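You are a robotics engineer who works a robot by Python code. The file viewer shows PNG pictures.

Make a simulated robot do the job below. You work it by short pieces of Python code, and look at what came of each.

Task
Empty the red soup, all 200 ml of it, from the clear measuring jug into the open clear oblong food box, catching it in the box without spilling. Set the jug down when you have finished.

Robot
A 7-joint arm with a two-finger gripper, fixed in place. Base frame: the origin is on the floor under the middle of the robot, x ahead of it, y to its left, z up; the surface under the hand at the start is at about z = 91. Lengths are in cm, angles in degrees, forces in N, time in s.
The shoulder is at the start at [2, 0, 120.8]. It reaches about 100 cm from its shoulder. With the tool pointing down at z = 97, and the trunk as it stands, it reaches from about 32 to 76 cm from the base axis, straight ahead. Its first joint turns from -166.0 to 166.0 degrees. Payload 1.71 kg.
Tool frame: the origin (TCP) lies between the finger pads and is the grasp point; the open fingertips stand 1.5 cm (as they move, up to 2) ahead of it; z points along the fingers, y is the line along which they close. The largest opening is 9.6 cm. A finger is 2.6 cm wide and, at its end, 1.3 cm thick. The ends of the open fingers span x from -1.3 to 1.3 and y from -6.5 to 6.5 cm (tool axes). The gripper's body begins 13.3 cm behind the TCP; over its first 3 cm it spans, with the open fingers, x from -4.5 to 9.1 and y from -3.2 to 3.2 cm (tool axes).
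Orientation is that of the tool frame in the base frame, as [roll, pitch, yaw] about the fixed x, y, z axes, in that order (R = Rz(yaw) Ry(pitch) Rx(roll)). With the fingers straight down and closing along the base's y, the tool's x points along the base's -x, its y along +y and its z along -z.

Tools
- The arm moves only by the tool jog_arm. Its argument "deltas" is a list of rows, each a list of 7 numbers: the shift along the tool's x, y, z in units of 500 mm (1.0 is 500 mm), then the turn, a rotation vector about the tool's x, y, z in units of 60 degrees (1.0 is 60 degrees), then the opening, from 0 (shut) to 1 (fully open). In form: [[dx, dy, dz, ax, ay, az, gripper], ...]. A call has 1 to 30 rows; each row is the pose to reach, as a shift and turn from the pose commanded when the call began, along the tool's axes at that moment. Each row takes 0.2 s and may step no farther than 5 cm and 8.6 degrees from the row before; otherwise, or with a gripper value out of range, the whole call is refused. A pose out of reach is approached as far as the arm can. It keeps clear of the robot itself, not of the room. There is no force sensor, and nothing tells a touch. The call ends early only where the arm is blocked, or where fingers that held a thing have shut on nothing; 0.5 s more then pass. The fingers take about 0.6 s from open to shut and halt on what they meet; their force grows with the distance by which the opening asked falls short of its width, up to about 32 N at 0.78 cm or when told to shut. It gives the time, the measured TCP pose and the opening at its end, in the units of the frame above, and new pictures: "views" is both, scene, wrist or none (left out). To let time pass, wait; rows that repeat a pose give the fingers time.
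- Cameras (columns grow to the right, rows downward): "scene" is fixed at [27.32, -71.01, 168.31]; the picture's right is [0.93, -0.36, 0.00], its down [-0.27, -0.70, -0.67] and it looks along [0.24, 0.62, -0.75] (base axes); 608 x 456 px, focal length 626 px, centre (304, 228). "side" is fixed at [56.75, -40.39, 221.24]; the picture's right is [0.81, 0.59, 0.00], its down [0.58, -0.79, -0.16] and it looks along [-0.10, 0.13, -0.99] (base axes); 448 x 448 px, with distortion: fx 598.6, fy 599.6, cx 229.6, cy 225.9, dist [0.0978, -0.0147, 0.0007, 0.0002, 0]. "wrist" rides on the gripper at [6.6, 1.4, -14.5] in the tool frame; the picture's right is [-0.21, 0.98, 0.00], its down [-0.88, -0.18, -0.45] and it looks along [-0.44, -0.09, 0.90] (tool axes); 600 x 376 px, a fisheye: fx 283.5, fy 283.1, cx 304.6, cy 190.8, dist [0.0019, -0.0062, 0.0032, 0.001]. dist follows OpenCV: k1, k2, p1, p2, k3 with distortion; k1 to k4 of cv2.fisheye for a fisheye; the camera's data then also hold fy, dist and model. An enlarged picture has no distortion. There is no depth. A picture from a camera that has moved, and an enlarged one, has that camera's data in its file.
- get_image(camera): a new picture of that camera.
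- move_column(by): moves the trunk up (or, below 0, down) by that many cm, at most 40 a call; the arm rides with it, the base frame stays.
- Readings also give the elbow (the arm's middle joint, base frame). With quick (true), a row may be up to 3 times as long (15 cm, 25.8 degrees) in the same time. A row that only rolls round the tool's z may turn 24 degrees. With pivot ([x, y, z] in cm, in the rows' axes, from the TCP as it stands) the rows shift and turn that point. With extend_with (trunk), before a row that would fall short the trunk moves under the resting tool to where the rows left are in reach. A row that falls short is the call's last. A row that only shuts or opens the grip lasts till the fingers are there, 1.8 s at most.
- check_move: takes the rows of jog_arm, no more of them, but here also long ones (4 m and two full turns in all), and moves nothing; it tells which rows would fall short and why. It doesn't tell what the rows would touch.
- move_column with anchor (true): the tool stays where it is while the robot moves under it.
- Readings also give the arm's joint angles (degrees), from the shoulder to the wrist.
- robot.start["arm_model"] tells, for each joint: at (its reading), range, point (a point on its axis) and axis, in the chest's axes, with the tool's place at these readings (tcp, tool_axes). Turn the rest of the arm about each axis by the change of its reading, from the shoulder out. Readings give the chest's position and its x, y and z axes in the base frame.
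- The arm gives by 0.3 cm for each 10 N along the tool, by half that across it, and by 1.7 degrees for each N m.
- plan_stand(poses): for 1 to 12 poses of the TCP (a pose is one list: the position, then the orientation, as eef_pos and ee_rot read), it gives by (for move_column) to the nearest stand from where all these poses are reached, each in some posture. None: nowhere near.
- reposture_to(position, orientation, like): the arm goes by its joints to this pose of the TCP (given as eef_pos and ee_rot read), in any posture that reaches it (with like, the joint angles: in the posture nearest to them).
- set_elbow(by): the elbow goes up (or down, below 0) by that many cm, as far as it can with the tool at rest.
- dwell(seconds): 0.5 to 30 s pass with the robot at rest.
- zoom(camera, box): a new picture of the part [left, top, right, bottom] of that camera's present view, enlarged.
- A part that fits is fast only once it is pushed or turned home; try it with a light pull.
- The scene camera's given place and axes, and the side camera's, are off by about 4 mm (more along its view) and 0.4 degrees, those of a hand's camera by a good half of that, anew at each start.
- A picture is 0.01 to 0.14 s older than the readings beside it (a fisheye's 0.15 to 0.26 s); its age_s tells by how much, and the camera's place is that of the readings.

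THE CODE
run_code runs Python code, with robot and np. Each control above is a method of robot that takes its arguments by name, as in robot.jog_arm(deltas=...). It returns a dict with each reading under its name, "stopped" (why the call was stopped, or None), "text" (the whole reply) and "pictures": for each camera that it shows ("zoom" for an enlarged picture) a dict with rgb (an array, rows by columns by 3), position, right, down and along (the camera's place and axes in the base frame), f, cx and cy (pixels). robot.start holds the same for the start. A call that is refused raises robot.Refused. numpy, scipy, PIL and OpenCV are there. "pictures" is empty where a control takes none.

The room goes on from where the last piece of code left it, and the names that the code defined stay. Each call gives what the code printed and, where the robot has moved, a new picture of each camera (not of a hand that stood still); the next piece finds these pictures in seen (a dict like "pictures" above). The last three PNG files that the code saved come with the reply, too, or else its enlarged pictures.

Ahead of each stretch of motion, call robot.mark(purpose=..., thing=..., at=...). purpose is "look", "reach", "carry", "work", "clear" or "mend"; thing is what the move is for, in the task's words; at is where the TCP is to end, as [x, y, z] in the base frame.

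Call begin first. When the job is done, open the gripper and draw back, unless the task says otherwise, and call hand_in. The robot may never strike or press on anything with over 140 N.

Request:
begin()

```text
The code runs in /workdir/runs/start0.
t: 0.0
eef_pos: [48.17, -14.25, 121.05]
ee_rot: [179.9, -0.1, -180.0]
finger_gap: 9.6
joint angles: [18.3, 14.8, 0.4, 100.9, 0.2, 63.5, -18.0]
elbow: [15.22, -4.65, 158.7]
trunk travel left (down, up): [-28.7, 9.8]
chest position: [2.01, -0.09, 120.73]
chest axes: [[0.9999, -0.0002, -0.0166], [0.0002, 1.0, 0.0], [0.0166, 0.0, 0.9999]]
at 0 s; pictures: scene, wrist, side
```

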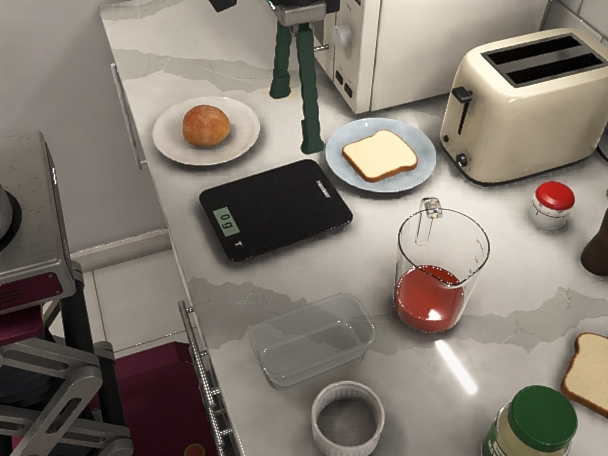

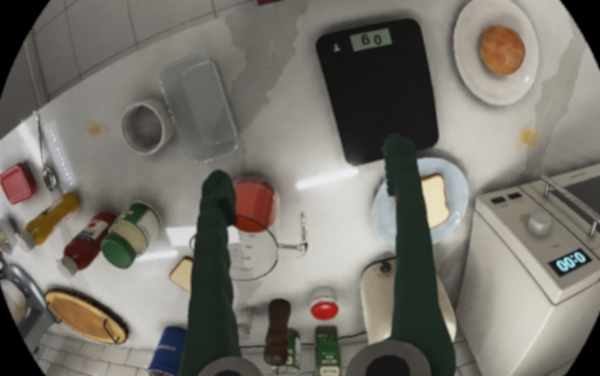

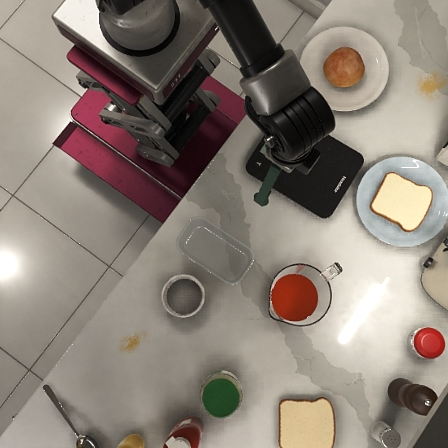

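```python
from PIL import Image
print({k:v for k,v in robot.start.items() if k not in('pictures','text')})
for k,p in robot.start['pictures'].items():
    print(k,{a:b for a,b in p.items() if a!='rgb'})
z1=robot.zoom(camera='scene',box=[370,185,520,345])['pictures']['zoom']
z2=robot.zoom(camera='side',box=[255,240,355,340])['pictures']['zoom']
z3=robot.zoom(camera='wrist',box=[200,160,330,300])['pictures']['zoom']
for i,p in enumerate([z1,z2,z3]):
    print(p['rgb'].shape,{a:b for a,b in p.items() if a!='rgb'})
    Image.fromarray(p['rgb']).save(f'z{i+1}.png')
```

```text
{'stopped': None, 't': 0.0, 'eef_pos': [48.17, -14.25, 121.05], 'ee_rot': [179.9, -0.1, -180.0], 'finger_gap': 9.6, 'joint angles': [18.3, 14.8, 0.4, 100.9, 0.2, 63.5, -18.0], 'elbow': [15.22, -4.65, 158.7], 'trunk travel left (down, up)': [-28.7, 9.8], 'chest position': [2.01, -0.09, 120.73], 'chest axes': [[0.9999, -0.0002, -0.0166], [0.0002, 1.0, 0.0], [0.0166, 0.0, 0.9999]], 'arm_model': {'at': [18.25, 14.78, 0.35, 100.86, 0.17, 63.5, -17.96], 'range': [[-164.0, 164.0], [-84.0, 118.0], [-147.0, 147.0], [2.0, 147.0], [-164.0, 164.0], [-115.0, 115.0], [-172.0, 172.0]], 'point': [[0.27, 0.0, -16.89], [-0.01, 0.0, 0.05], [2.73, -0.97, 11.77], [12.66, -4.36, 38.2], [23.53, -7.87, 37.18], [43.38, -14.21, 27.58], [43.61, -14.22, 20.58]], 'axis': [[0.0166, 0.0, -0.9999], [0.3131, 0.9497, 0.0052], [0.2263, -0.0799, 0.9708], [0.3075, 0.9515, 0.0067], [0.8651, -0.2766, -0.4185], [0.3087, 0.9511, 0.0094], [0.032, -0.0005, -0.9995]], 'slides': [False, False, False, False, False, False, False], 'tcp': [44.2, -14.23, 1.89], 'tool_axes': [[-0.9995, 0.0006, -0.0321], [0.0006, 1.0, -0.0005], [0.032, -0.0005, -0.9995]]}}
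scene {'position': array([ 27.32, -71.01, 168.31]), 'right': array([ 0.9323, -0.3618,  0.    ]), 'down': array([-0.27  , -0.6956, -0.6658]), 'along': array([ 0.2409,  0.6207, -0.7462]), 'f': 626.4, 'cx': 304.0, 'cy': 228.0, 'age_s': 0.016}
wrist {'position': array([ 41.7 , -12.86, 135.46]), 'right': array([ 0.2063,  0.9785, -0.0015]), 'down': array([ 0.8765, -0.1842,  0.4449]), 'along': array([ 0.435 , -0.0931, -0.8955]), 'f': 283.5, 'cx': 304.6, 'cy': 190.8, 'fy': 283.1, 'dist': array([ 0.0019, -0.0062,  0.0032,  0.001 ]), 'model': 'fisheye', 'age_s': 0.248}
side {'position': array([ 56.75, -40.39, 221.24]), 'right': array([0.8058, 0.5922, 0.    ]), 'down': array([ 0.5841, -0.7947, -0.1649]), 'along': array([-0.0977,  0.1329, -0.9863]), 'f': 598.6, 'cx': 229.6, 'cy': 225.9, 'fy': 599.6, 'dist': array([ 0.0978, -0.0147,  0.0007,  0.0002,  0.    ]), 'model': 'radial', 'age_s': 0.038}
(456, 608, 3) {'position': array([ 27.32, -71.01, 168.31]), 'right': array([ 0.9323, -0.3618,  0.    ]), 'down': array([-0.27  , -0.6956, -0.6658]), 'along': array([ 0.2409,  0.6207, -0.7462]), 'f': 1785.3, 'cx': -97.9, 'cy': 122.5, 'age_s': 0.016}
(448, 448, 3) {'position': array([ 56.75, -40.39, 221.24]), 'right': array([0.8058, 0.5922, 0.    ]), 'down': array([ 0.5841, -0.7947, -0.1649]), 'along': array([-0.0977,  0.1329, -0.9863]), 'f': 2694.2, 'cx': -114.1, 'cy': -62.9, 'age_s': 0.038}
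(600, 600, 3) {'position': array([ 41.7 , -12.86, 135.46]), 'right': array([ 0.2063,  0.9785, -0.0015]), 'down': array([ 0.8765, -0.1842,  0.4449]), 'along': array([ 0.435 , -0.0931, -0.8955]), 'f': 1107.8, 'cx': 473.7, 'cy': 126.7, 'age_s': 0.248}
at 0 s; pictures: z1.png, z2.png, z3.png
```

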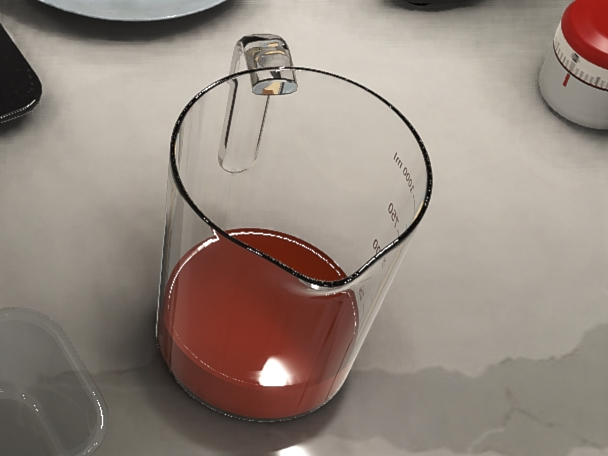

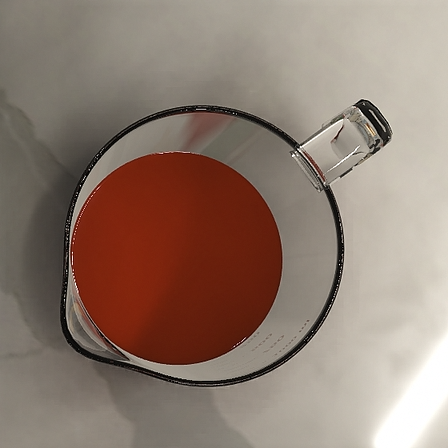

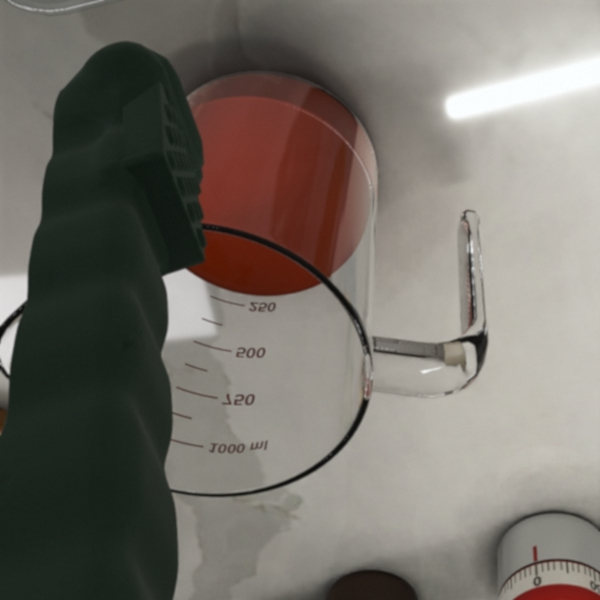

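```python
import cv2
from scipy.spatial.transform import Rotation as Rot
from scipy.optimize import least_squares
np.set_printoptions(precision=2,suppress=True)
def ray(p,u,v):
    if 'dist' in p and p.get('dist') is not None:
        K=np.array([[p['f'],0,p['cx']],[0,p.get('fy',p['f']),p['cy']],[0,0,1.]])
        pt=np.array([[[u,v]]],float)
        if p['model']=='fisheye': x,y=cv2.fisheye.undistortPoints(pt,K,np.array(p['dist'],float))[0,0]
        else: x,y=cv2.undistortPoints(pt,K,np.array(p['dist'],float))[0,0]
    else:
        x=(u-p['cx'])/p['f'];y=(v-p['cy'])/p['f']
    d=x*np.array(p['right'])+y*np.array(p['down'])+np.array(p['along'])
    return np.array(p['position']),d/np.linalg.norm(d)
def onz(p,u,v,z):
    o,d=ray(p,u,v);return o+d*(z-o[2])/d[2]
def tri(*obs):
    A=np.zeros((3,3));b=np.zeros(3);rs=[]
    for p,u,v in obs:
        o,d=ray(p,u,v);M=np.eye(3)-np.outer(d,d);A+=M;b+=M@o;rs.append((o,M))
    x=np.linalg.solve(A,b)
    return x,[round(float(np.linalg.norm(M@(x-o))),2) for o,M in rs]
def proj(p,X):
    X=np.atleast_2d(X)-np.array(p['position'])
    c=np.stack([X@p['right'],X@p['down'],X@p['along']],1)
    if p.get('dist') is not None:
        K=np.array([[p['f'],0,p['cx']],[0,p.get('fy',p['f']),p['cy']],[0,0,1.]])
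        if p['model']=='fisheye': return cv2.fisheye.projectPoints(c[None],np.zeros(3),np.zeros(3),K,np.array(p['dist'],float))[0][0]
        return cv2.projectPoints(c,np.zeros(3),np.zeros(3),K,np.array(p['dist'],float))[0][:,0]
    return np.stack([p['cx']+p['f']*c[:,0]/c[:,2],p['cy']+p['f']*c[:,1]/c[:,2]],1)
print('spout',tri((z1,331,285),(z2,72,345)))
print('handle tip',tri((z1,235,168),(z3,469,212)))
print('handle root',tri((z1,273,70),(z2,318,167),(z3,369,378)))
z4=robot.zoom(camera='scene',box=[235,280,390,400])['pictures']['zoom']
z5=robot.zoom(camera='side',box=[165,200,265,300])['pictures']['zoom']
z6=robot.zoom(camera='wrist',box=[135,45,260,170])['pictures']['zoom']
for i,p in enumerate([z4,z5,z6]):
    Image.fromarray(p['rgb']).save(f'z{i+4}.png')
```

```text
spout (array([ 61.99, -34.15, 104.95]), [0.13, 0.13])
handle tip (array([ 67.01, -18.36,  93.  ]), [0.5, 0.5])
handle root (array([ 66.02, -21.65, 104.54]), [0.25, 0.24, 0.34])
at 0 s; pictures: z4.png, z5.png, z6.png
```

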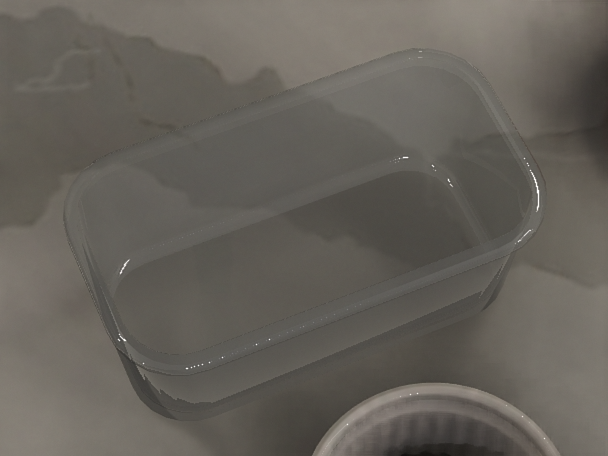

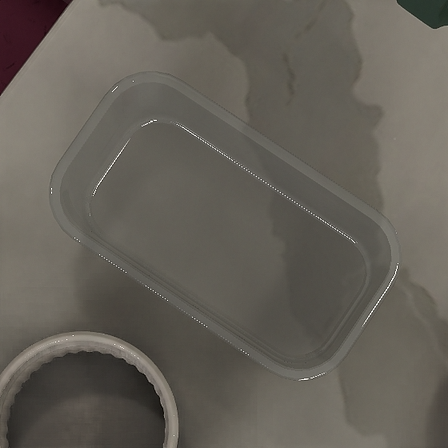

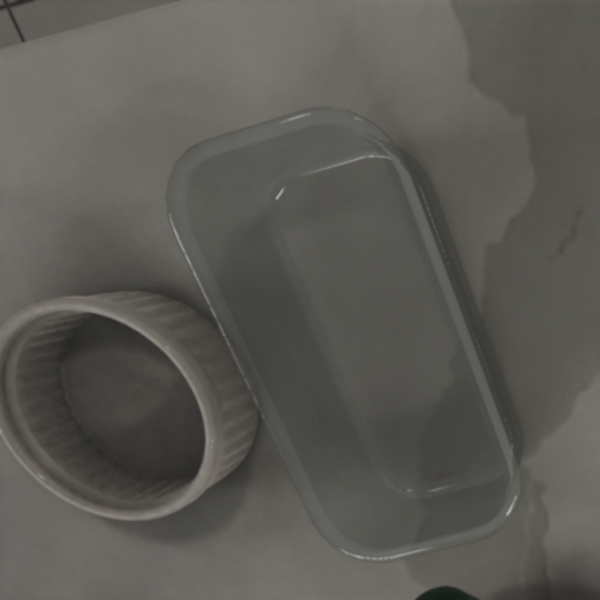

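```python
boxpts=[(z4,[(64,212),(73,179),(97,160),(200,121),(300,84),(412,48),(448,53),(478,75),(510,130),(541,186),(545,212),(525,243),(400,294),(300,335),(215,368),(170,372),(130,355),(100,308),(80,262)]),
(z5,[(50,192),(57,165),(80,130),(110,89),(145,71),(175,78),(250,124),(320,169),(377,206),(397,235),(398,262),(370,310),(340,359),(305,380),(275,373),(200,325),(130,277),(70,234)]),
(z6,[(167,200),(176,163),(200,143),(260,122),(320,107),(360,115),(395,147),(450,285),(500,410),(520,480),(510,516),(480,539),(430,552),(380,561),(335,548),(305,510),(235,365),(190,265)])]
def sdf(P,cx,cy,a,L,W,r):
    c,s=np.cos(a),np.sin(a);q=P[:2]-[cx,cy];q=np.abs([c*q[0]+s*q[1],-s*q[0]+c*q[1]])-[L/2-r,W/2-r]
    return np.linalg.norm(np.maximum(q,0))+min(max(q),0)-r
def fb(x):
    return [sdf(onz(p,u,v,x[6]),*x[:6]) for p,l in boxpts for u,v in l]
r=least_squares(fb,[43,-30,0,16,9,2,96]);print('box',r.x,np.degrees(r.x[2]),np.std(r.fun));BOX=r.x
for p,l in boxpts:
    r=least_squares(lambda x:[sdf(onz(p,u,v,BOX[6]),*x) for u,v in l],BOX[:6]);print(r.x,np.std(r.fun))
rim=[(z1,[(172,150),(180,118),(205,90),(235,74),(310,70),(350,83),(390,108),(418,143),(430,180),(424,212),(180,185),(200,215)]),
(z2,[(200,108),(150,117),(110,143),(83,178),(250,119),(285,141),(332,195),(342,245),(332,295),(300,345),(255,375),(210,384)]),
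(z3,[(215,228),(270,243),(320,274),(355,322),(367,400),(345,445),(300,478),(240,494),(190,493),(3,328)])]
def fc(x,obs):
    return [np.linalg.norm(onz(p,u,v,x[3])[:2]-x[:2])-x[2] for p,l in obs for u,v in l]
r=least_squares(fc,[64,-27,6,105],args=(rim,));print('rim',r.x,np.std(r.fun));RIM=r.x
for o in rim:
    r=least_squares(lambda x:fc([*x,RIM[3]],[o]),RIM[:3]);print(r.x,np.std(r.fun))
liq=[(z1,[(167,305),(175,275),(200,245),(250,229),(300,238),(335,262),(357,315),(335,367),(300,383),(250,384),(200,364)]),
(z2,[(180,152),(130,163),(95,193),(73,245),(230,168),(265,200),(283,260),(270,310),(235,348),(180,365),(140,358)]),
(z3,[(215,102),(260,96),(310,110),(350,145),(370,195),(345,265),(300,291),(260,295),(215,285)])]
r=least_squares(fc,[64,-27,5,94],args=(liq,));print('liq',r.x,np.std(r.fun));LIQ=r.x
for o in liq:
    r=least_squares(lambda x:fc([*x,LIQ[3]],[o]),LIQ[:3]);print(r.x,np.std(r.fun))
bot=[(z1,[(158,345),(175,383),(210,410),(260,421),(310,412),(340,388)]),(z3,[(200,89),(230,75),(265,71),(310,82),(350,110),(373,150)])]
r=least_squares(fc,[64,-27,5,91],args=(bot,));print('bot',r.x,np.std(r.fun))
z7=robot.zoom(camera='scene',box=[385,185,475,260])['pictures']['zoom']
z8=robot.zoom(camera='side',box=[295,240,365,310])['pictures']['zoom']
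z9=robot.zoom(camera='wrist',box=[262,200,328,266])['pictures']['zoom']
for i,p in enumerate([z7,z8,z9]):
    Image.fromarray(p['rgb']).save(f'z{i+7}.png')
```

```text
box [ 44.81 -29.32   0.04  16.07   9.16   2.53  96.43] 2.3586237111746757 0.11575140637505131
[ 44.78 -29.23   0.04  16.12   9.33   2.55] 0.03811767199580499
[ 44.91 -29.46   0.05  16.06   9.11   2.57] 0.05941512497174182
[ 44.73 -29.26   0.04  16.1    9.09   2.74] 0.03704556539864551
rim [ 64.04 -27.42   5.97 104.86] 0.22634566959569646
[ 64.24 -27.2    5.96] 0.057925715840880194
[ 64.16 -27.45   5.9 ] 0.057000791305407215
[ 63.65 -27.58   6.09] 0.1683985040634088
liq [ 64.18 -27.19   4.97  93.17] 0.2116311452957912
[ 64.39 -27.06   4.95] 0.1162857197378594
[ 64.28 -27.36   4.98] 0.027053134976523813
[ 63.82 -27.36   5.05] 0.04561216185396362
bot [ 63.96 -27.28   5.1   90.63] 0.08622412240794922
at 0 s; pictures: z7.png, z8.png, z9.png
```

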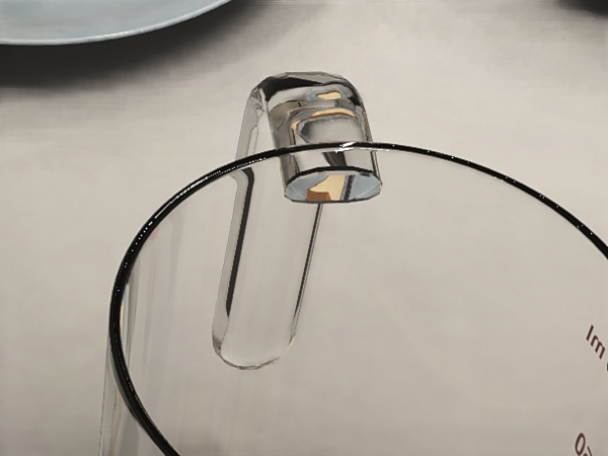

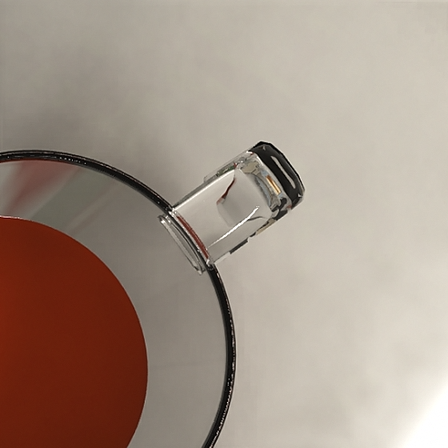

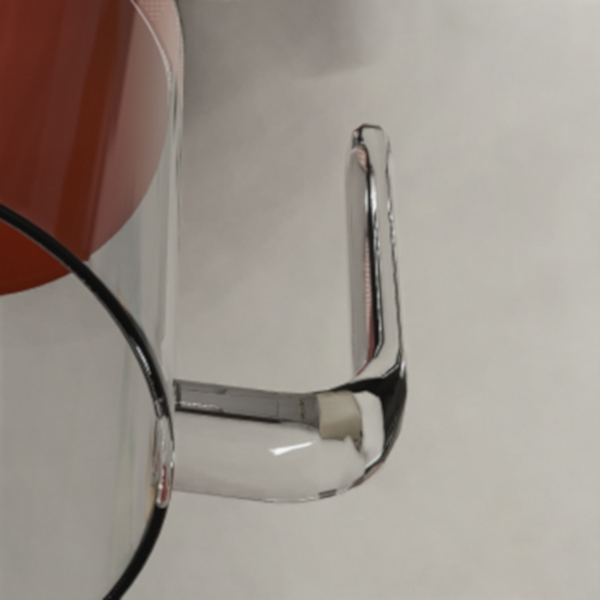

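```python
S=robot.start['pictures']
Cs=np.array([64.16,-27.45])
for n,uv,z in [('root L',(170,209),103.5),('root R',(211,264),103.5),('outer L',(249,151),103),('outer R',(289,203),103),('tipL',(266,141),94),('tipR',(305,190),94)]:
    P=onz(z8,*uv,z);d=P[:2]-Cs;print(n,P,np.linalg.norm(d),np.degrees(np.arctan2(d[1],d[0])))
P=onz(z2,72,345,104.9);d=P[:2]-Cs;print('spout',np.linalg.norm(d),np.degrees(np.arctan2(d[1],d[0])))
def onplane(p,u,v,P0,n):
    o,d=ray(p,u,v);return o+d*((P0-o)@n)/(d@n)
az=np.radians(72);er=np.array([np.cos(az),np.sin(az),0]);et=np.array([np.sin(az),-np.cos(az),0])
Cw=np.array([63.7,-27.5,0])
for uv in [(352,135),(388,135),(370,124),(350,250),(398,250),(352,370),(407,375),(400,440),(350,488),(290,502),(175,490),(175,380),(310,393)]:
    out=[]
    for t in(-1,0,1):
        P=onplane(z9,*uv,Cw+t*et,et);out.append([(P-Cw)@er,P[2]])
    print(uv,np.round(out,2).tolist())
Cc=np.array([64.24,-27.2,0])
for uv,rr in [((285,190),5.85),((381,187),5.85),((333,170),5.85),((333,203),5.85),((213,345),9.4),((292,345),9.4),((250,369),9.0),((250,100),9.4),((350,90),9.4)]:
    P=onplane(z7,*uv,Cc+rr*er,er);print(uv,round((P-Cc)@et,2),round(P[2],2))
a=robot.zoom(camera='scene',box=[240,0,370,165])['pictures']['zoom']
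b=robot.zoom(camera='wrist',box=[355,125,445,215])['pictures']['zoom']
c=robot.zoom(camera='wrist',box=[180,160,260,240])['pictures']['zoom']
for i,p in enumerate([a,b,c]):
    Image.fromarray(np.uint8(255*(p['rgb']/255.)**0.55)).save(f'f{i}.png')
```

```text
root L [ 65.11 -21.33 103.5 ] 6.191336971395519 81.17471427100334
root R [ 67.08 -21.97 103.5 ] 6.209502203312303 61.942652773495
outer L [ 66.08 -18.34 103.  ] 9.31056685326033 78.07229751001962
outer R [ 67.99 -18.93 103.  ] 9.33895450553956 65.79548220326903
tipL [ 67.06 -16.05  94.  ] 11.759052578323722 75.72326363627367
tipR [ 69.03 -16.63  94.  ] 11.864100432895633 65.78272089476316
spout 7.0959430039209135 -106.98464432490651
(352, 135) [[9.11, 94.61], [9.19, 92.94], [9.27, 91.26]]
(388, 135) [[9.88, 94.47], [9.99, 92.79], [10.11, 91.12]]
(370, 124) [[9.49, 94.08], [9.59, 92.39], [9.69, 90.7]]
(350, 250) [[9.12, 98.95], [9.21, 97.45], [9.29, 95.96]]
(398, 250) [[10.07, 98.8], [10.19, 97.3], [10.31, 95.8]]
(352, 370) [[9.21, 102.77], [9.3, 101.43], [9.38, 100.09]]
(407, 375) [[10.2, 102.77], [10.33, 101.43], [10.46, 100.1]]
(400, 440) [[10.06, 104.62], [10.18, 103.36], [10.3, 102.1]]
(350, 488) [[9.22, 105.99], [9.3, 104.78], [9.39, 103.58]]
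(290, 502) [[8.23, 106.47], [8.27, 105.28], [8.32, 104.09]]
(175, 490) [[6.33, 106.41], [6.3, 105.22], [6.26, 104.03]]
(175, 380) [[6.09, 103.5], [6.04, 102.19], [6.0, 100.89]]
(310, 393) [[8.47, 103.53], [8.53, 102.23], [8.58, 100.92]]
(285, 190) -0.93 103.56
(381, 187) 1.32 103.53
(333, 170) 0.09 104.18
(333, 203) 0.27 103.05
(213, 345) -0.7 93.87
(292, 345) 1.37 93.73
(250, 369) 0.27 93.32
(250, 100) -1.01 102.91
(350, 90) 1.37 103.11
at 0 s; pictures: f0.png, f1.png, f2.png
```

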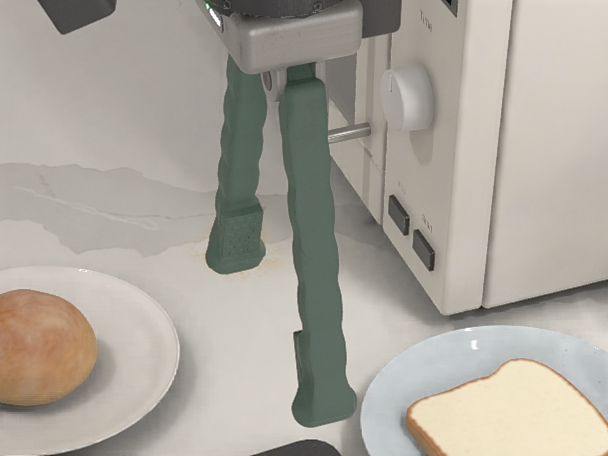

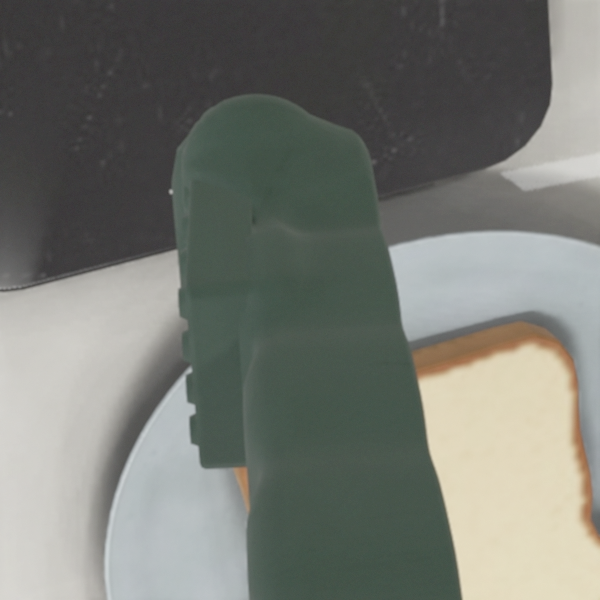

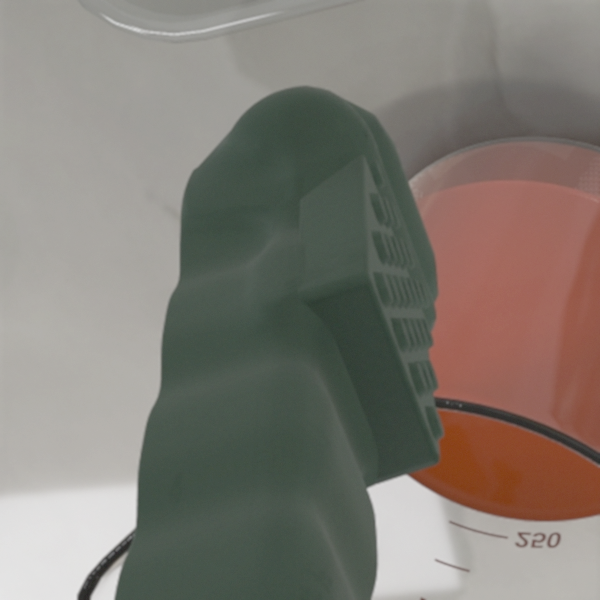

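```python
sc,sd,wr=S['scene'],S['side'],S['wrist']
print('scale corners',tri((sc,229,261),(sd,245,165),(wr,316,42)),tri((sc,354,217),(sd,327,219),(wr,349,165)),tri((sc,311,157),(sd,365,155),(wr,440,143)))
print('microwave foot',onz(sc,357,115,91),onz(sc,545,85,91))
print('toaster',onz(sc,480,186,91),onz(sc,443,152,91))
print('bun',tri((sc,206,125),(sd,344,67),(wr,502,50)))
print('toast',tri((sc,380,154),(sd,402,201)))
print('ramekin',tri((sc,348,413),(sd,183,296),(wr,142,129)))
print('jar lid',tri((sc,544,416),(sd,221,398),(wr,117,252)))
print('timer',tri((sc,555,194),(sd,429,343),(wr,324,311)))
AM=robot.start['arm_model']
q0=np.array(AM['at']);PT=np.array(AM['point']);AX=np.array(AM['axis']);AX/=np.linalg.norm(AX,axis=1)[:,None];RG=np.array(AM['range'])
CP=np.array(robot.start['chest position']);CA=np.array(robot.start['chest axes']).T
def fk(q,cp=None):
    cp=CP if cp is None else cp
    R=np.eye(3);t=np.zeros(3);pts=[];axs=[]
    for i in range(7):
        pts.append(R@PT[i]+t);axs.append(R@AX[i])
        Ri=Rot.from_rotvec(AX[i]*np.radians(q[i]-q0[i])).as_matrix()
        t=t+R@(PT[i]-Ri@PT[i]);R=R@Ri
    p=R@np.array(AM['tcp'])+t;Rt=R@np.array(AM['tool_axes']).T
    return CA@p+cp,CA@Rt,np.array(pts)@CA.T+cp,np.array(axs)@CA.T
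p,R,pts,axs=fk(q0);print(p,Rot.from_matrix(R).as_euler('xyz',degrees=True),pts)
```

```text
scale corners (array([ 38.82, -10.43,  92.88]), [0.39, 0.33, 0.59]) (array([59.93, -9.2 , 92.73]), [0.36, 0.28, 0.54]) (array([58.71,  7.18, 92.75]), [0.34, 0.18, 0.41])
microwave foot [72.82 17.35 91.  ] [113.35  12.3   91.  ]
toaster [84.73 -8.67 91.  ] [83.15  1.58 91.  ]
bun (array([43.36, 20.3 , 94.49]), [0.3, 0.29, 0.57])
toast (array([70.96,  3.51, 92.82]), [0.0, 0.0])
ramekin (array([ 45.01, -40.86,  94.86]), [0.21, 0.3, 0.13])
jar lid (array([ 63.22, -52.05, 102.3 ]), [0.18, 0.11, 0.25])
timer (array([ 91.19, -18.82,  95.54]), [0.49, 0.06, 0.52])
[ 46.23 -14.33 121.89] [-179.97    0.89  179.95] [[  2.    -0.09 103.84]
 [  2.    -0.09 120.78]
 [  4.93  -1.06 132.45]
 [ 15.3   -4.45 158.72]
 [ 26.15  -7.96 157.52]
 [ 45.84 -14.31 147.59]
 [ 45.95 -14.32 140.58]]
at 0 s; pictures: none, as the robot has not moved
```

```python
def pose(r): return np.array(r['eef_pos']),Rot.from_euler('xyz',r['ee_rot'],degrees=True).as_matrix()
P0,R0=pose(robot.start)
tips=np.array([[0,5.9,1.4],[0,-5.9,1.4]])
for nm,(pp,RR) in dict(read=(P0,R0),model=(p,R)).items():
    W=tips@RR.T+pp
    print(nm,proj(a,W),proj(sd,W))
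print(tri((a,324,415),(sd,261,200)))
print(robot.start['text'])
```

```text
read [[231.38 266.98]
 [325.75 425.8 ]] [[298.36 147.52]
 [258.88 200.77]]
model [[192.12 262.35]
 [283.76 422.75]] [[289.69 140.24]
 [249.81 193.66]]
(array([ 48.32, -19.82, 119.89]), [0.09, 0.09])
t: 0.0
eef_pos: [48.17, -14.25, 121.05]
ee_rot: [179.9, -0.1, -180.0]
finger_gap: 9.6
joint angles: [18.3, 14.8, 0.4, 100.9, 0.2, 63.5, -18.0]
elbow: [15.22, -4.65, 158.7]
trunk travel left (down, up): [-28.7, 9.8]
chest position: [2.01, -0.09, 120.73]
chest axes: [[0.9999, -0.0002, -0.0166], [0.0002, 1.0, 0.0], [0.0166, 0.0, 0.9999]]
at 0 s; pictures: none, as the robot has not moved
```

```python
from scipy.spatial.transform import Slerp
EZ=np.array([0,0,1.])
def RZ(d): return Rot.from_euler('z',d,degrees=True).as_matrix()
def RY(d): return Rot.from_euler('y',d,degrees=True).as_matrix()
def graspR(pitch,azd=72):
    a_=np.radians(azd);er=np.array([np.cos(a_),np.sin(a_),0]);et=np.array([np.sin(a_),-np.cos(a_),0])
    z=et*np.cos(np.radians(pitch))-EZ*np.sin(np.radians(pitch));y=er;return np.stack([np.cross(y,z),y,z],1)
def mkrows(base,poses):
    Pb,Rb=base
    return [[*map(float,Rb.T@(P-Pb)/50),*map(float,np.degrees(Rot.from_matrix(Rb.T@R).as_rotvec())/60),float(g)] for P,R,g in poses]
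# correction of the chain model to the pose reading
Rc=R0@R.T;tc=P0-Rc@p
def fk2(q):
    p,R,pts,axs=fk(q);return Rc@p+tc,Rc@R,pts@Rc.T+tc,axs@Rc.T
def ik(q,P,R,n=30):
    q=q.copy()
    for _ in range(n):
        p,Rr,pts,axs=fk2(q)
        e=np.r_[(P-p)/30,Rot.from_matrix(R@Rr.T).as_rotvec()]
        if np.linalg.norm(e)<1e-4:break
        J=np.r_[np.cross(axs,p-pts).T/30,axs.T]
        q+=np.degrees(J.T@np.linalg.solve(J@J.T+1e-4*np.eye(6),e))
    return q
# jug frame: x toward the spout, z up, origin at the spout tip
LIP0=np.array([63.95,-27.42,104.9])-7.1*er;RJ0=RZ(-108)
G=np.array([66.95,-18.2,100])
for pitch in(20,25):
  for yaw in(-177.6,-160):
    RG_=graspR(pitch);pj=RJ0.T@(G-LIP0);Rj=RJ0.T@RG_
    def tcp(lip,yaw,tilt):
        RJ=RZ(yaw)@RY(tilt);return np.array(lip)+RJ@pj,RJ@Rj
    W=[(G-6*RG_[:,2],RG_),(G,RG_),(G+4*EZ,RG_),tcp([54,-30,108],yaw,20),tcp([48.3,-29.2,100],yaw,60),tcp([48.3,-29.2,99],yaw,90),tcp([48.3,-29.2,99],yaw,120)]
    print('----',pitch,yaw)
    q=q0.copy();prev=(P0,R0)
    for P_,R_ in W:
        sl=Slerp([0,1],Rot.from_matrix([prev[1],R_]))
        for s in np.linspace(0,1,15)[1:]: q=ik(q,prev[0]+s*(P_-prev[0]),sl(s).as_matrix())
        prev=(P_,R_);print(P_,q.round(0),'elbow',fk2(q)[2][3],'wrist',fk2(q)[2][5])
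    print(robot.check_move(deltas=mkrows((P0,R0),[(a_,b_,1) for a_,b_ in W]))['text'])
```

```text
---- 20 -177.6
[ 61.59 -16.46 102.05] [ 34.  50.  22. 133.   5. -72. -18.] elbow [ 32.75 -17.25 143.27] wrist [ 38.62  -8.99 110.85]
[ 66.95 -18.2  100.  ] [ 33.  55.  21. 122.   4. -66. -19.] elbow [ 34.38 -17.68 140.63] wrist [ 43.98 -10.73 108.79]
[ 66.95 -18.2  104.  ] [ 33.  49.  23. 123.   6. -62. -19.] elbow [ 32.36 -16.73 144.14] wrist [ 43.98 -10.73 112.79]
[ 71.44 -29.27 109.14] [ 20.  62.  28.  74.  76. -83. -30.] elbow [ 39.67 -11.03 136.1 ] wrist [ 67.43  -5.27 117.41]
[ 60.93 -28.67 112.1 ] [ 28.  50.  30. 110.  61. -89.  31.] elbow [ 34.17 -13.78 143.78] wrist [ 52.31  -4.86 116.49]
[ 53.2 -29.  115.8] [  33.   46.   32.  127.   53. -102.   69.] elbow [ 31.52 -15.55 145.89] wrist [ 43.4   -5.24 115.79]
[ 44.15 -29.38 116.  ] [  39.   52.   33.  140.   50. -124.  108.] elbow [ 32.   -19.51 142.36] wrist [ 35.53  -5.57 111.59]
every row is in reach
---- 20 -160
[ 61.59 -16.46 102.05] [ 34.  50.  22. 133.   5. -72. -18.] elbow [ 32.75 -17.25 143.27] wrist [ 38.62  -8.99 110.85]
[ 66.95 -18.2  100.  ] [ 33.  55.  21. 122.   4. -66. -19.] elbow [ 34.38 -17.68 140.63] wrist [ 43.98 -10.73 108.79]
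[ 66.95 -18.2  104.  ] [ 33.  49.  23. 123.   6. -62. -19.] elbow [ 32.36 -16.73 144.14] wrist [ 43.98 -10.73 112.79]
[ 70.41 -24.03 109.14] [ 22.  54.  30.  96.  64. -76. -20.] elbow [ 36.87 -11.38 141.24] wrist [ 59.33  -2.36 117.41]
[ 60.18 -24.88 112.1 ] [ 34.  46.  35. 125.  43. -88.  35.] elbow [ 31.48 -15.94 145.69] wrist [ 44.76  -4.79 116.49]
[ 52.91 -27.53 115.8 ] [  45.   46.   37.  139.   30. -103.   68.] elbow [ 27.91 -20.25 146.25] wrist [ 36.38  -7.84 115.79]
[ 44.4  -30.62 116.  ] [  55.   54.   35.  148.   15. -125.   96.] elbow [ 26.06 -27.03 141.14] wrist [ 28.98 -10.53 111.59]
every row is in reach
---- 25 -177.6
[ 61.78 -16.52 102.54] [ 31.  45.  19. 132.   7. -63. -15.] elbow [ 31.78 -14.94 145.97] wrist [ 39.63  -9.32 113.4 ]
[ 66.95 -18.2  100.  ] [ 30.  51.  18. 121.   7. -57. -16.] elbow [ 34.02 -15.71 142.73] wrist [ 44.8  -11.   110.87]
[ 66.95 -18.2  104.  ] [ 30.  45.  19. 123.   8. -53. -16.] elbow [ 31.85 -14.68 146.05] wrist [ 44.8  -10.99 114.87]
[ 71.44 -29.27 109.14] [ 17.  58.  20.  76.  84. -74. -30.] elbow [ 38.98  -9.23 138.65] wrist [ 66.76  -6.16 119.36]
[ 60.93 -28.67 112.1 ] [ 22.  44.  19. 114.  61. -78.  36.] elbow [ 33.36 -10.33 146.47] wrist [ 50.55  -5.79 117.53]
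[ 53.2 -29.  115.8] [ 26.  42.  20. 131.  50. -95.  76.] elbow [ 31.54 -11.83 147.81] wrist [ 41.36  -6.18 115.79]
[ 44.15 -29.38 116.  ] [  31.   50.   20.  142.   49. -121.  116.] elbow [ 33.59 -15.82 143.21] wrist [ 33.77  -6.5  110.55]
every row is in reach
---- 25 -160
[ 61.78 -16.52 102.54] [ 31.  45.  19. 132.   7. -63. -15.] elbow [ 31.78 -14.94 145.97] wrist [ 39.63  -9.32 113.4 ]
[ 66.95 -18.2  100.  ] [ 30.  51.  18. 121.   7. -57. -16.] elbow [ 34.02 -15.71 142.73] wrist [ 44.8  -11.   110.87]
[ 66.95 -18.2  104.  ] [ 30.  45.  19. 123.   8. -53. -16.] elbow [ 31.85 -14.68 146.05] wrist [ 44.8  -10.99 114.87]
[ 70.41 -24.03 109.14] [ 18.  49.  22.  97.  70. -65. -20.] elbow [ 35.96  -9.03 143.71] wrist [ 58.95  -3.41 119.35]
[ 60.18 -24.88 112.1 ] [ 30.  41.  26. 128.  40. -78.  41.] elbow [ 30.53 -13.23 148.18] wrist [ 43.37  -6.21 117.53]
[ 52.91 -27.53 115.8 ] [ 40.  42.  27. 141.  24. -98.  74.] elbow [ 27.94 -17.81 147.98] wrist [ 34.73  -9.36 115.79]
[ 44.4  -30.62 116.  ] [  50.   53.   26.  148.   10. -125.  101.] elbow [ 27.41 -25.37 141.76] wrist [ 27.59 -11.96 110.55]
every row is in reach
at 0 s; pictures: scene, wrist, side
```

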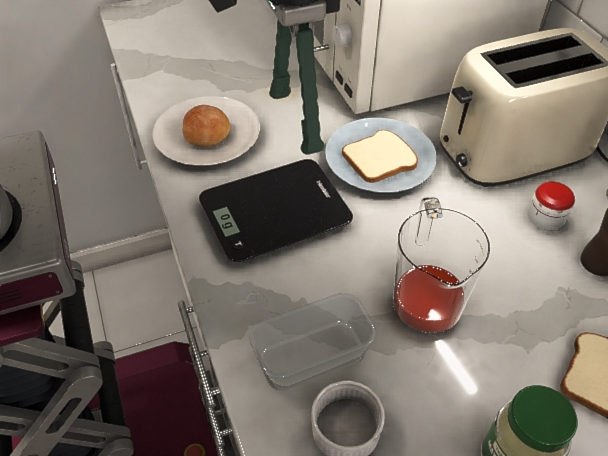

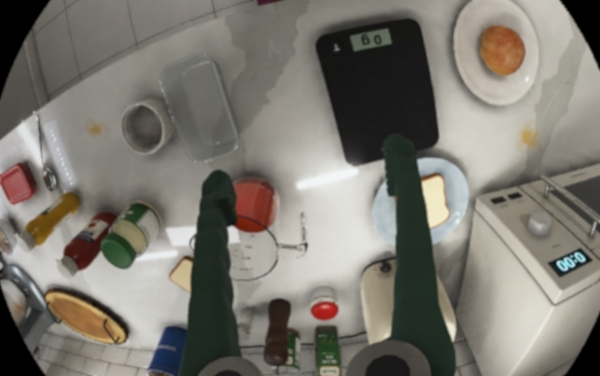

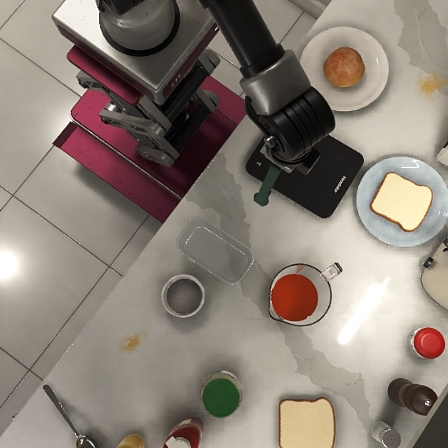

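```python
pitch=21
RG_=graspR(pitch);pj=RJ0.T@(G-LIP0);Rj=RJ0.T@RG_
def tcp(lip,yaw,tilt):
    RJ=RZ(yaw)@RY(tilt);return np.array(lip)+RJ@pj,RJ@Rj
for yaw in(-177.6,-185):
    W=[(G-6*RG_[:,2],RG_),(G,RG_),(G+4*EZ,RG_),tcp([54,-30,108],yaw,20),tcp([48.3,-29.2,100],yaw,60)]+[tcp([48.0,-29.2,99],yaw,t) for t in range(65,141,5)]
    print(yaw,robot.check_move(deltas=mkrows((P0,R0),[(a_,b_,1) for a_,b_ in W]))['text'])
def ease(s): return s*s*(3-2*s)
PRE=G-6*RG_[:,2]
N=16;path=[]
for i in range(1,N+1):
    s=ease(i/N)
    R_=graspR(90+(pitch-90)*s)@RZ(-18*(1-s))
    path.append((P0+(PRE-P0)*s,R_,1+(3.4/9.6-1)*min(1,i/10)))
q=q0.copy()
for P_,R_,g in path:
    q=ik(q,P_,R_);print(P_,q.round(0),'cam corner',P_+R_@[9.1,0,-13.3],round(g,2))
print(np.degrees(Rot.from_matrix(R0.T@path[0][1]).magnitude()))
print(robot.check_move(deltas=mkrows((P0,R0),path))['text'])
```

```text
-177.6 would fall short: row 16 (row 16: joint 4 at its end (1 is at the shoulder); short by 1.6 cm and 324.0 degrees; another posture of the arm reaches the last pose; with extend_with the robot looks for a place from which the rows are in reach)
-185 would fall short: row 20, 21 (row 20: the arm would meet the robot's body; short by 0.7 cm and 2.0 degrees; another posture of the arm reaches the last pose; with extend_with the robot looks for a place from which the rows are in reach)
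[ 48.32 -14.27 120.84] [ 18.  15.   0. 102.   0.  62. -18.] cam corner [ 39.05 -14.19 134.02] 0.94
[ 48.75 -14.35 120.24] [ 18.  14.   0. 103.   0.  59. -17.] cam corner [ 39.01 -14.01 133.07] 0.87
[ 49.41 -14.45 119.31] [ 18.  14.   0. 106.   0.  53. -16.] cam corner [ 38.96 -13.75 131.56] 0.81
[ 50.27 -14.6  118.1 ] [ 17.  13.   0. 110.   0.  46. -15.] cam corner [ 38.96 -13.43 129.52] 0.74
[ 51.29 -14.76 116.67] [ 17.  13.  -0. 114.  -0.  36. -13.] cam corner [ 39.05 -13.07 127.01] 0.68
[ 52.43 -14.95 115.07] [ 16.  13.  -1. 118.  -0.  26. -11.] cam corner [ 39.27 -12.72 124.11] 0.61
[ 53.64 -15.15 113.36] [ 15.  14.  -1. 123.  -1.  14.  -9.] cam corner [ 39.66 -12.38 120.89] 0.55
[ 54.9  -15.36 111.6 ] [ 14.  17.  -3. 127.  -1.   1.  -7.] cam corner [ 40.25 -12.1  117.47] 0.48
[ 56.15 -15.57 109.84] [ 13.  20.  -4. 130.   0. -12.  -5.] cam corner [ 41.02 -11.87 113.97] 0.42
[ 57.37 -15.77 108.13] [ 13.  24.  -3. 133.   1. -25.  -4.] cam corner [ 41.96 -11.71 110.53] 0.35
[ 58.5  -15.95 106.53] [ 13.  29.  -3. 134.   2. -38.  -3.] cam corner [ 43.   -11.61 107.29] 0.35
[ 59.52 -16.12 105.1 ] [ 13.  35.  -2. 135.   3. -48.  -2.] cam corner [ 44.08 -11.57 104.38] 0.35
[ 60.38 -16.26 103.89] [ 13.  39.  -2. 134.   3. -57.  -1.] cam corner [ 45.09 -11.57 101.93] 0.35
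[ 61.04 -16.37 102.96] [ 13.  43.  -1. 134.   3. -64.   0.] cam corner [ 45.93 -11.59 100.05] 0.35
[ 61.47 -16.44 102.36] [ 13.  46.  -1. 133.   3. -68.   1.] cam corner [ 46.5  -11.61  98.85] 0.35
[ 61.62 -16.47 102.15] [ 13.  46.  -1. 133.   3. -69.   1.] cam corner [ 46.71 -11.62  98.42] 0.35
0.9254256543578624
every row is in reach
at 0 s; pictures: scene, wrist, side
```

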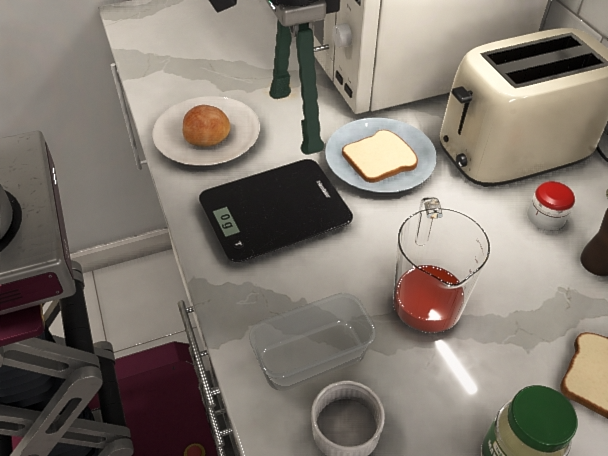

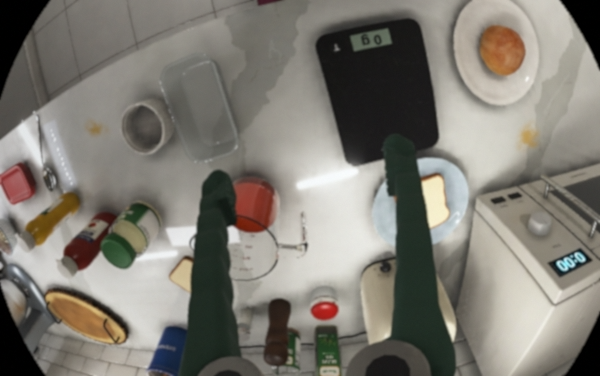

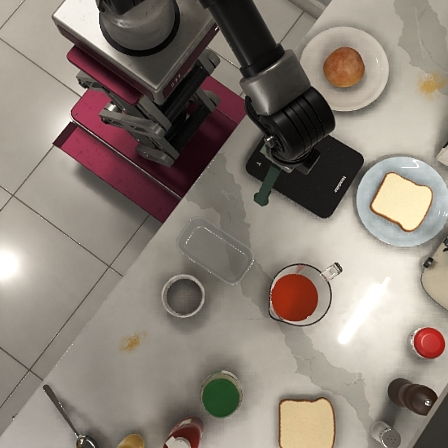

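```python
CMD=[P0,R0]
def show(r): print({k:r[k] for k in('t','stopped','eef_pos','ee_rot','finger_gap','joint angles','elbow','chest position')})
def go(poses,**kw):
    r=robot.jog_arm(deltas=mkrows(CMD,poses),**kw)
    if r['stopped'] is None: CMD[0],CMD[1]=poses[-1][0].copy(),poses[-1][1].copy()
    else: print(r['text'])
    show(r);Pm,Rm=pose(r);print('err',Pm-poses[-1][0],np.degrees(Rot.from_matrix(poses[-1][1].T@Rm).as_rotvec()))
    return r
GO=3.0/9.6
path=[(P_,R_,1+(GO-1)*min(1,(i+1)/9)) for i,(P_,R_,g) in enumerate(path)]
robot.mark(purpose='reach',thing='clear measuring jug',at=[float(v) for v in G])
r=go(path)
w1=robot.zoom(camera='wrist',box=[150,70,390,310])['pictures']['zoom']
s1=robot.zoom(camera='side',box=[265,215,375,325])['pictures']['zoom']
c1=robot.zoom(camera='scene',box=[340,150,500,270])['pictures']['zoom']
for i,p_ in enumerate([w1,s1,c1]): Image.fromarray(p_['rgb']).save(f'g{i}.png')
```

```text
{'t': 4.3, 'stopped': None, 'eef_pos': [61.45, -16.58, 102.32], 'ee_rot': [179.9, 68.9, 161.9], 'finger_gap': 3.05, 'joint angles': [11.1, 46.3, -4.1, 133.1, 3.0, -68.9, 3.4], 'elbow': [33.16, -6.48, 145.85], 'chest position': [1.99, -0.1, 120.74]}
err [-0.17 -0.11  0.17] [-0.01  0.1   0.04]
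at 4 s; pictures: scene, wrist, side, g0.png, g1.png, g2.png
```

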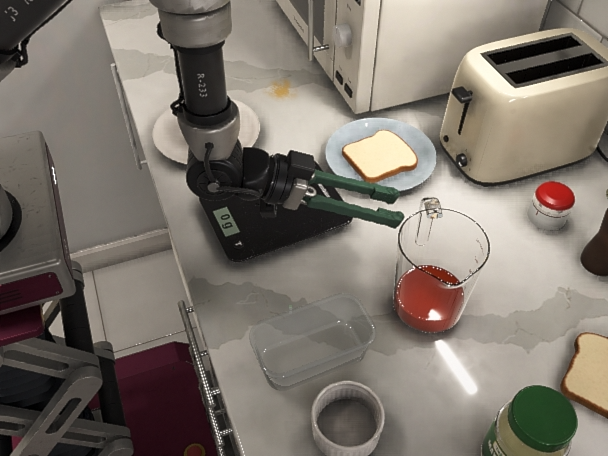

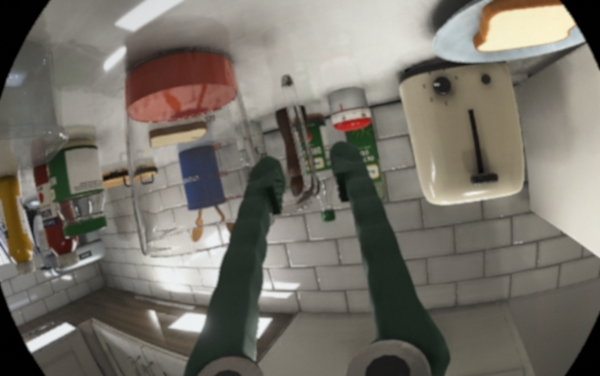

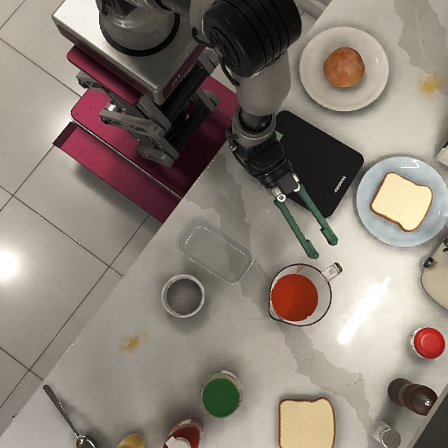

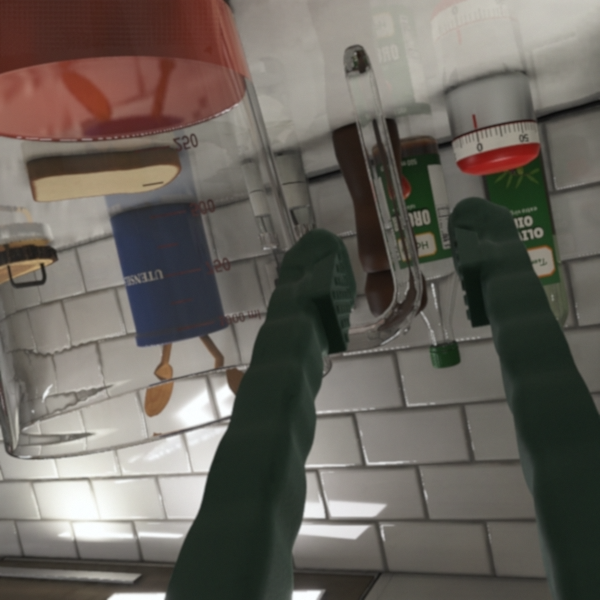

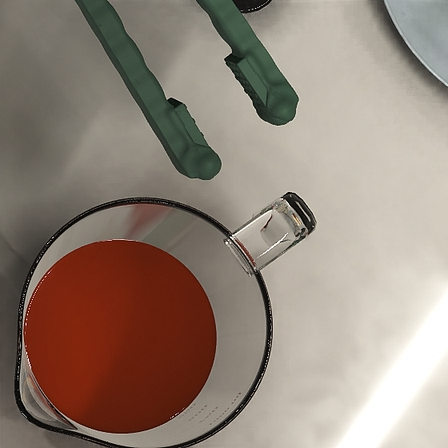

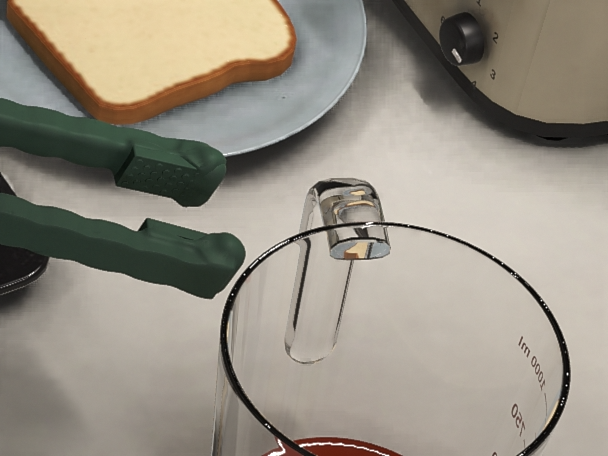

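```python
P1,R1=pose(r)
def rt(P): return np.array([(P-G)@er,(P-G)@et,P[2]])
print('tcp now',rt(P1))
for uv in [(344,62),(368,58),(354,45),(364,150),(390,145),(385,245),(411,240),(394,295),(422,298),(410,328),(380,346),(375,325),(250,75),(285,200)]:
    print(uv,rt(onplane(w1,*uv,G,et)))
print('tip tri',rt(tri((w1,355,52),(z9,370,130))[0]),tri((w1,355,52),(z9,370,130))[1])
# fingers as seen by the side camera
for uv in [(204,162),(283,107)]:
    print('finger knob',rt(onz(s1,*uv,103.0)))
for uv in [(282,198),(308,232)]:
    print('handle outer',rt(onz(s1,*uv,102.7)))
for uv in [(292,192),(317,224)]:
    print('handle tip outer',rt(onz(s1,*uv,93.5)))
for uv in [(184,104),(203,139),(225,60),(248,94)]:
    P=onz(s1,*uv,102.0);print('pad',R1.T@(P-P1))
from PIL import ImageDraw
def overlay(pic,Xs,name,col=(0,255,255)):
    im=Image.fromarray(pic['rgb']);d=ImageDraw.Draw(im)
    for u,v in proj(pic,np.array(Xs)): d.ellipse([u-1.3,v-1.3,u+1.3,v+1.3],fill=col)
    im.save(name)
Xs=[P1+R1@[x,y,z] for x in(-.95,.95) for y in(-1.52,1.52) for z in(-1.5,0,1.5)]+[G+a_*er+b_*et+c_*EZ for a_,b_ in((.55,0),(-.55,0),(0,1.1),(0,-1.1)) for c_ in(-6,-3,0,2)]
for i,p_ in enumerate([w1,s1,c1]): overlay(p_,Xs,f'g{i}.png')
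```

```text
tcp now [ -0.16  -5.73 102.32]
(344, 62) [-0.74  0.   94.35]
(368, 58) [ 0.13  0.   94.4 ]
(354, 45) [-0.27  0.   93.86]
(364, 150) [-0.65  0.   97.51]
(390, 145) [ 0.31 -0.   97.53]
(385, 245) [ -0.56  -0.   101.  ]
(411, 240) [  0.4  -0.  101. ]
(394, 295) [ -0.59   0.   102.86]
(422, 298) [  0.4    0.   103.16]
(410, 328) [ -0.25   0.   104.17]
(380, 346) [ -1.47  -0.   104.63]
(375, 325) [ -1.5   -0.   103.82]
(250, 75) [-4.18  0.   94.06]
(285, 200) [-3.86 -0.   98.67]
tip tri [-0.27 -1.31 94.52] [0.09, 0.09]
finger knob [ -2.37  -4.34 103.  ]
finger knob [  2.37  -4.25 103.  ]
handle outer [ -0.3   -0.74 102.7 ]
handle outer [ -0.28   1.31 102.7 ]
handle tip outer [ 2.17 -0.52 93.5 ]
handle tip outer [ 2.21  1.57 93.5 ]
pad [ 0.83 -1.1  -1.27]
pad [ 0.14 -1.39  0.53]
pad [ 1.04  1.85 -1.81]
pad [0.32 1.75 0.07]
at 4 s; pictures: g0.png, g1.png, g2.png
```

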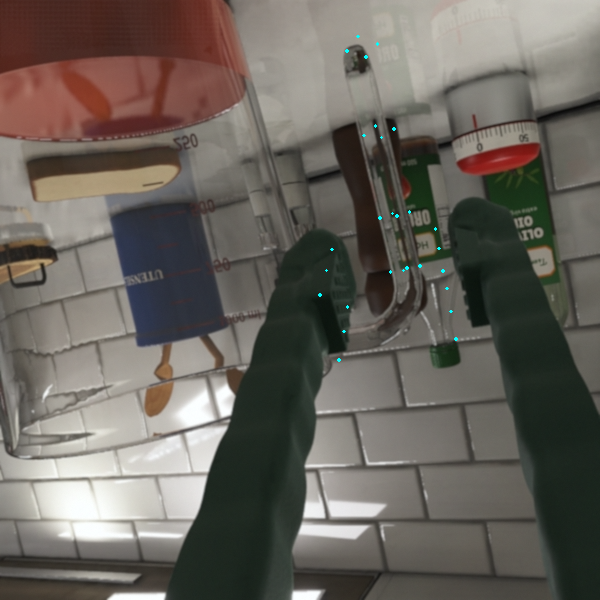

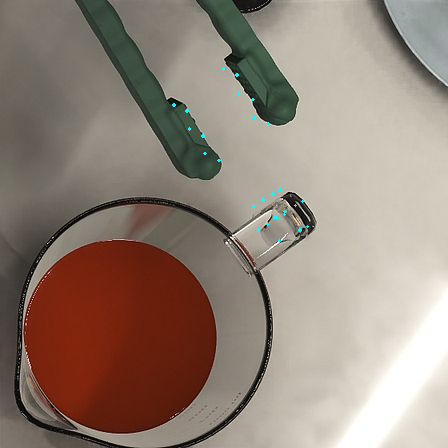

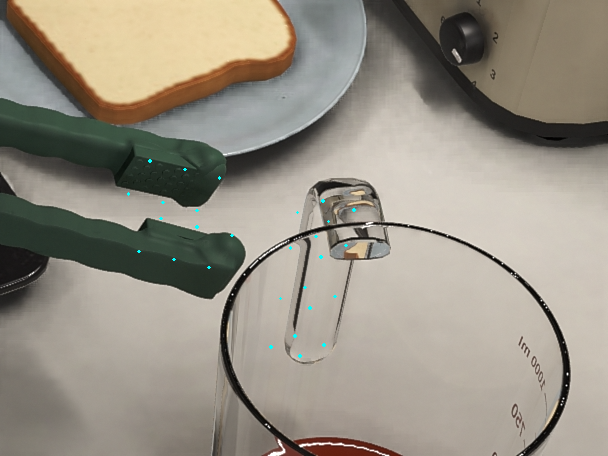

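```python
G2=G-0.2*er+0.4*et
Pa=CMD[0].copy()
robot.mark(purpose='reach',thing='clear measuring jug',at=[float(v) for v in G2])
poses=[(Pa+(G2-Pa)*ease(i/6),RG_,GO) for i in range(1,7)]+[(G2,RG_,0.0)]
r=go(poses)
w2=robot.zoom(camera='wrist',box=[40,10,400,370])['pictures']['zoom']
s2=robot.zoom(camera='side',box=[255,230,365,340])['pictures']['zoom']
c2=robot.zoom(camera='scene',box=[370,185,520,345])['pictures']['zoom']
for i,p_ in enumerate([w2,s2,c2]): Image.fromarray(p_['rgb']).save(f'g{i}.png')
rG=r
```

```text
{'t': 6.4, 'stopped': None, 'eef_pos': [67.21, -18.65, 100.03], 'ee_rot': [-179.4, 69.2, 162.4], 'finger_gap': 0.73, 'joint angles': [11.7, 51.4, -4.2, 121.3, 2.7, -62.6, 3.2], 'elbow': [35.06, -7.35, 142.98], 'chest position': [1.98, -0.09, 120.74]}
err [-0.06 -0.14  0.03] [ 0.23 -0.2  -0.14]
at 6 s; pictures: scene, wrist, side, g0.png, g1.png, g2.png
```

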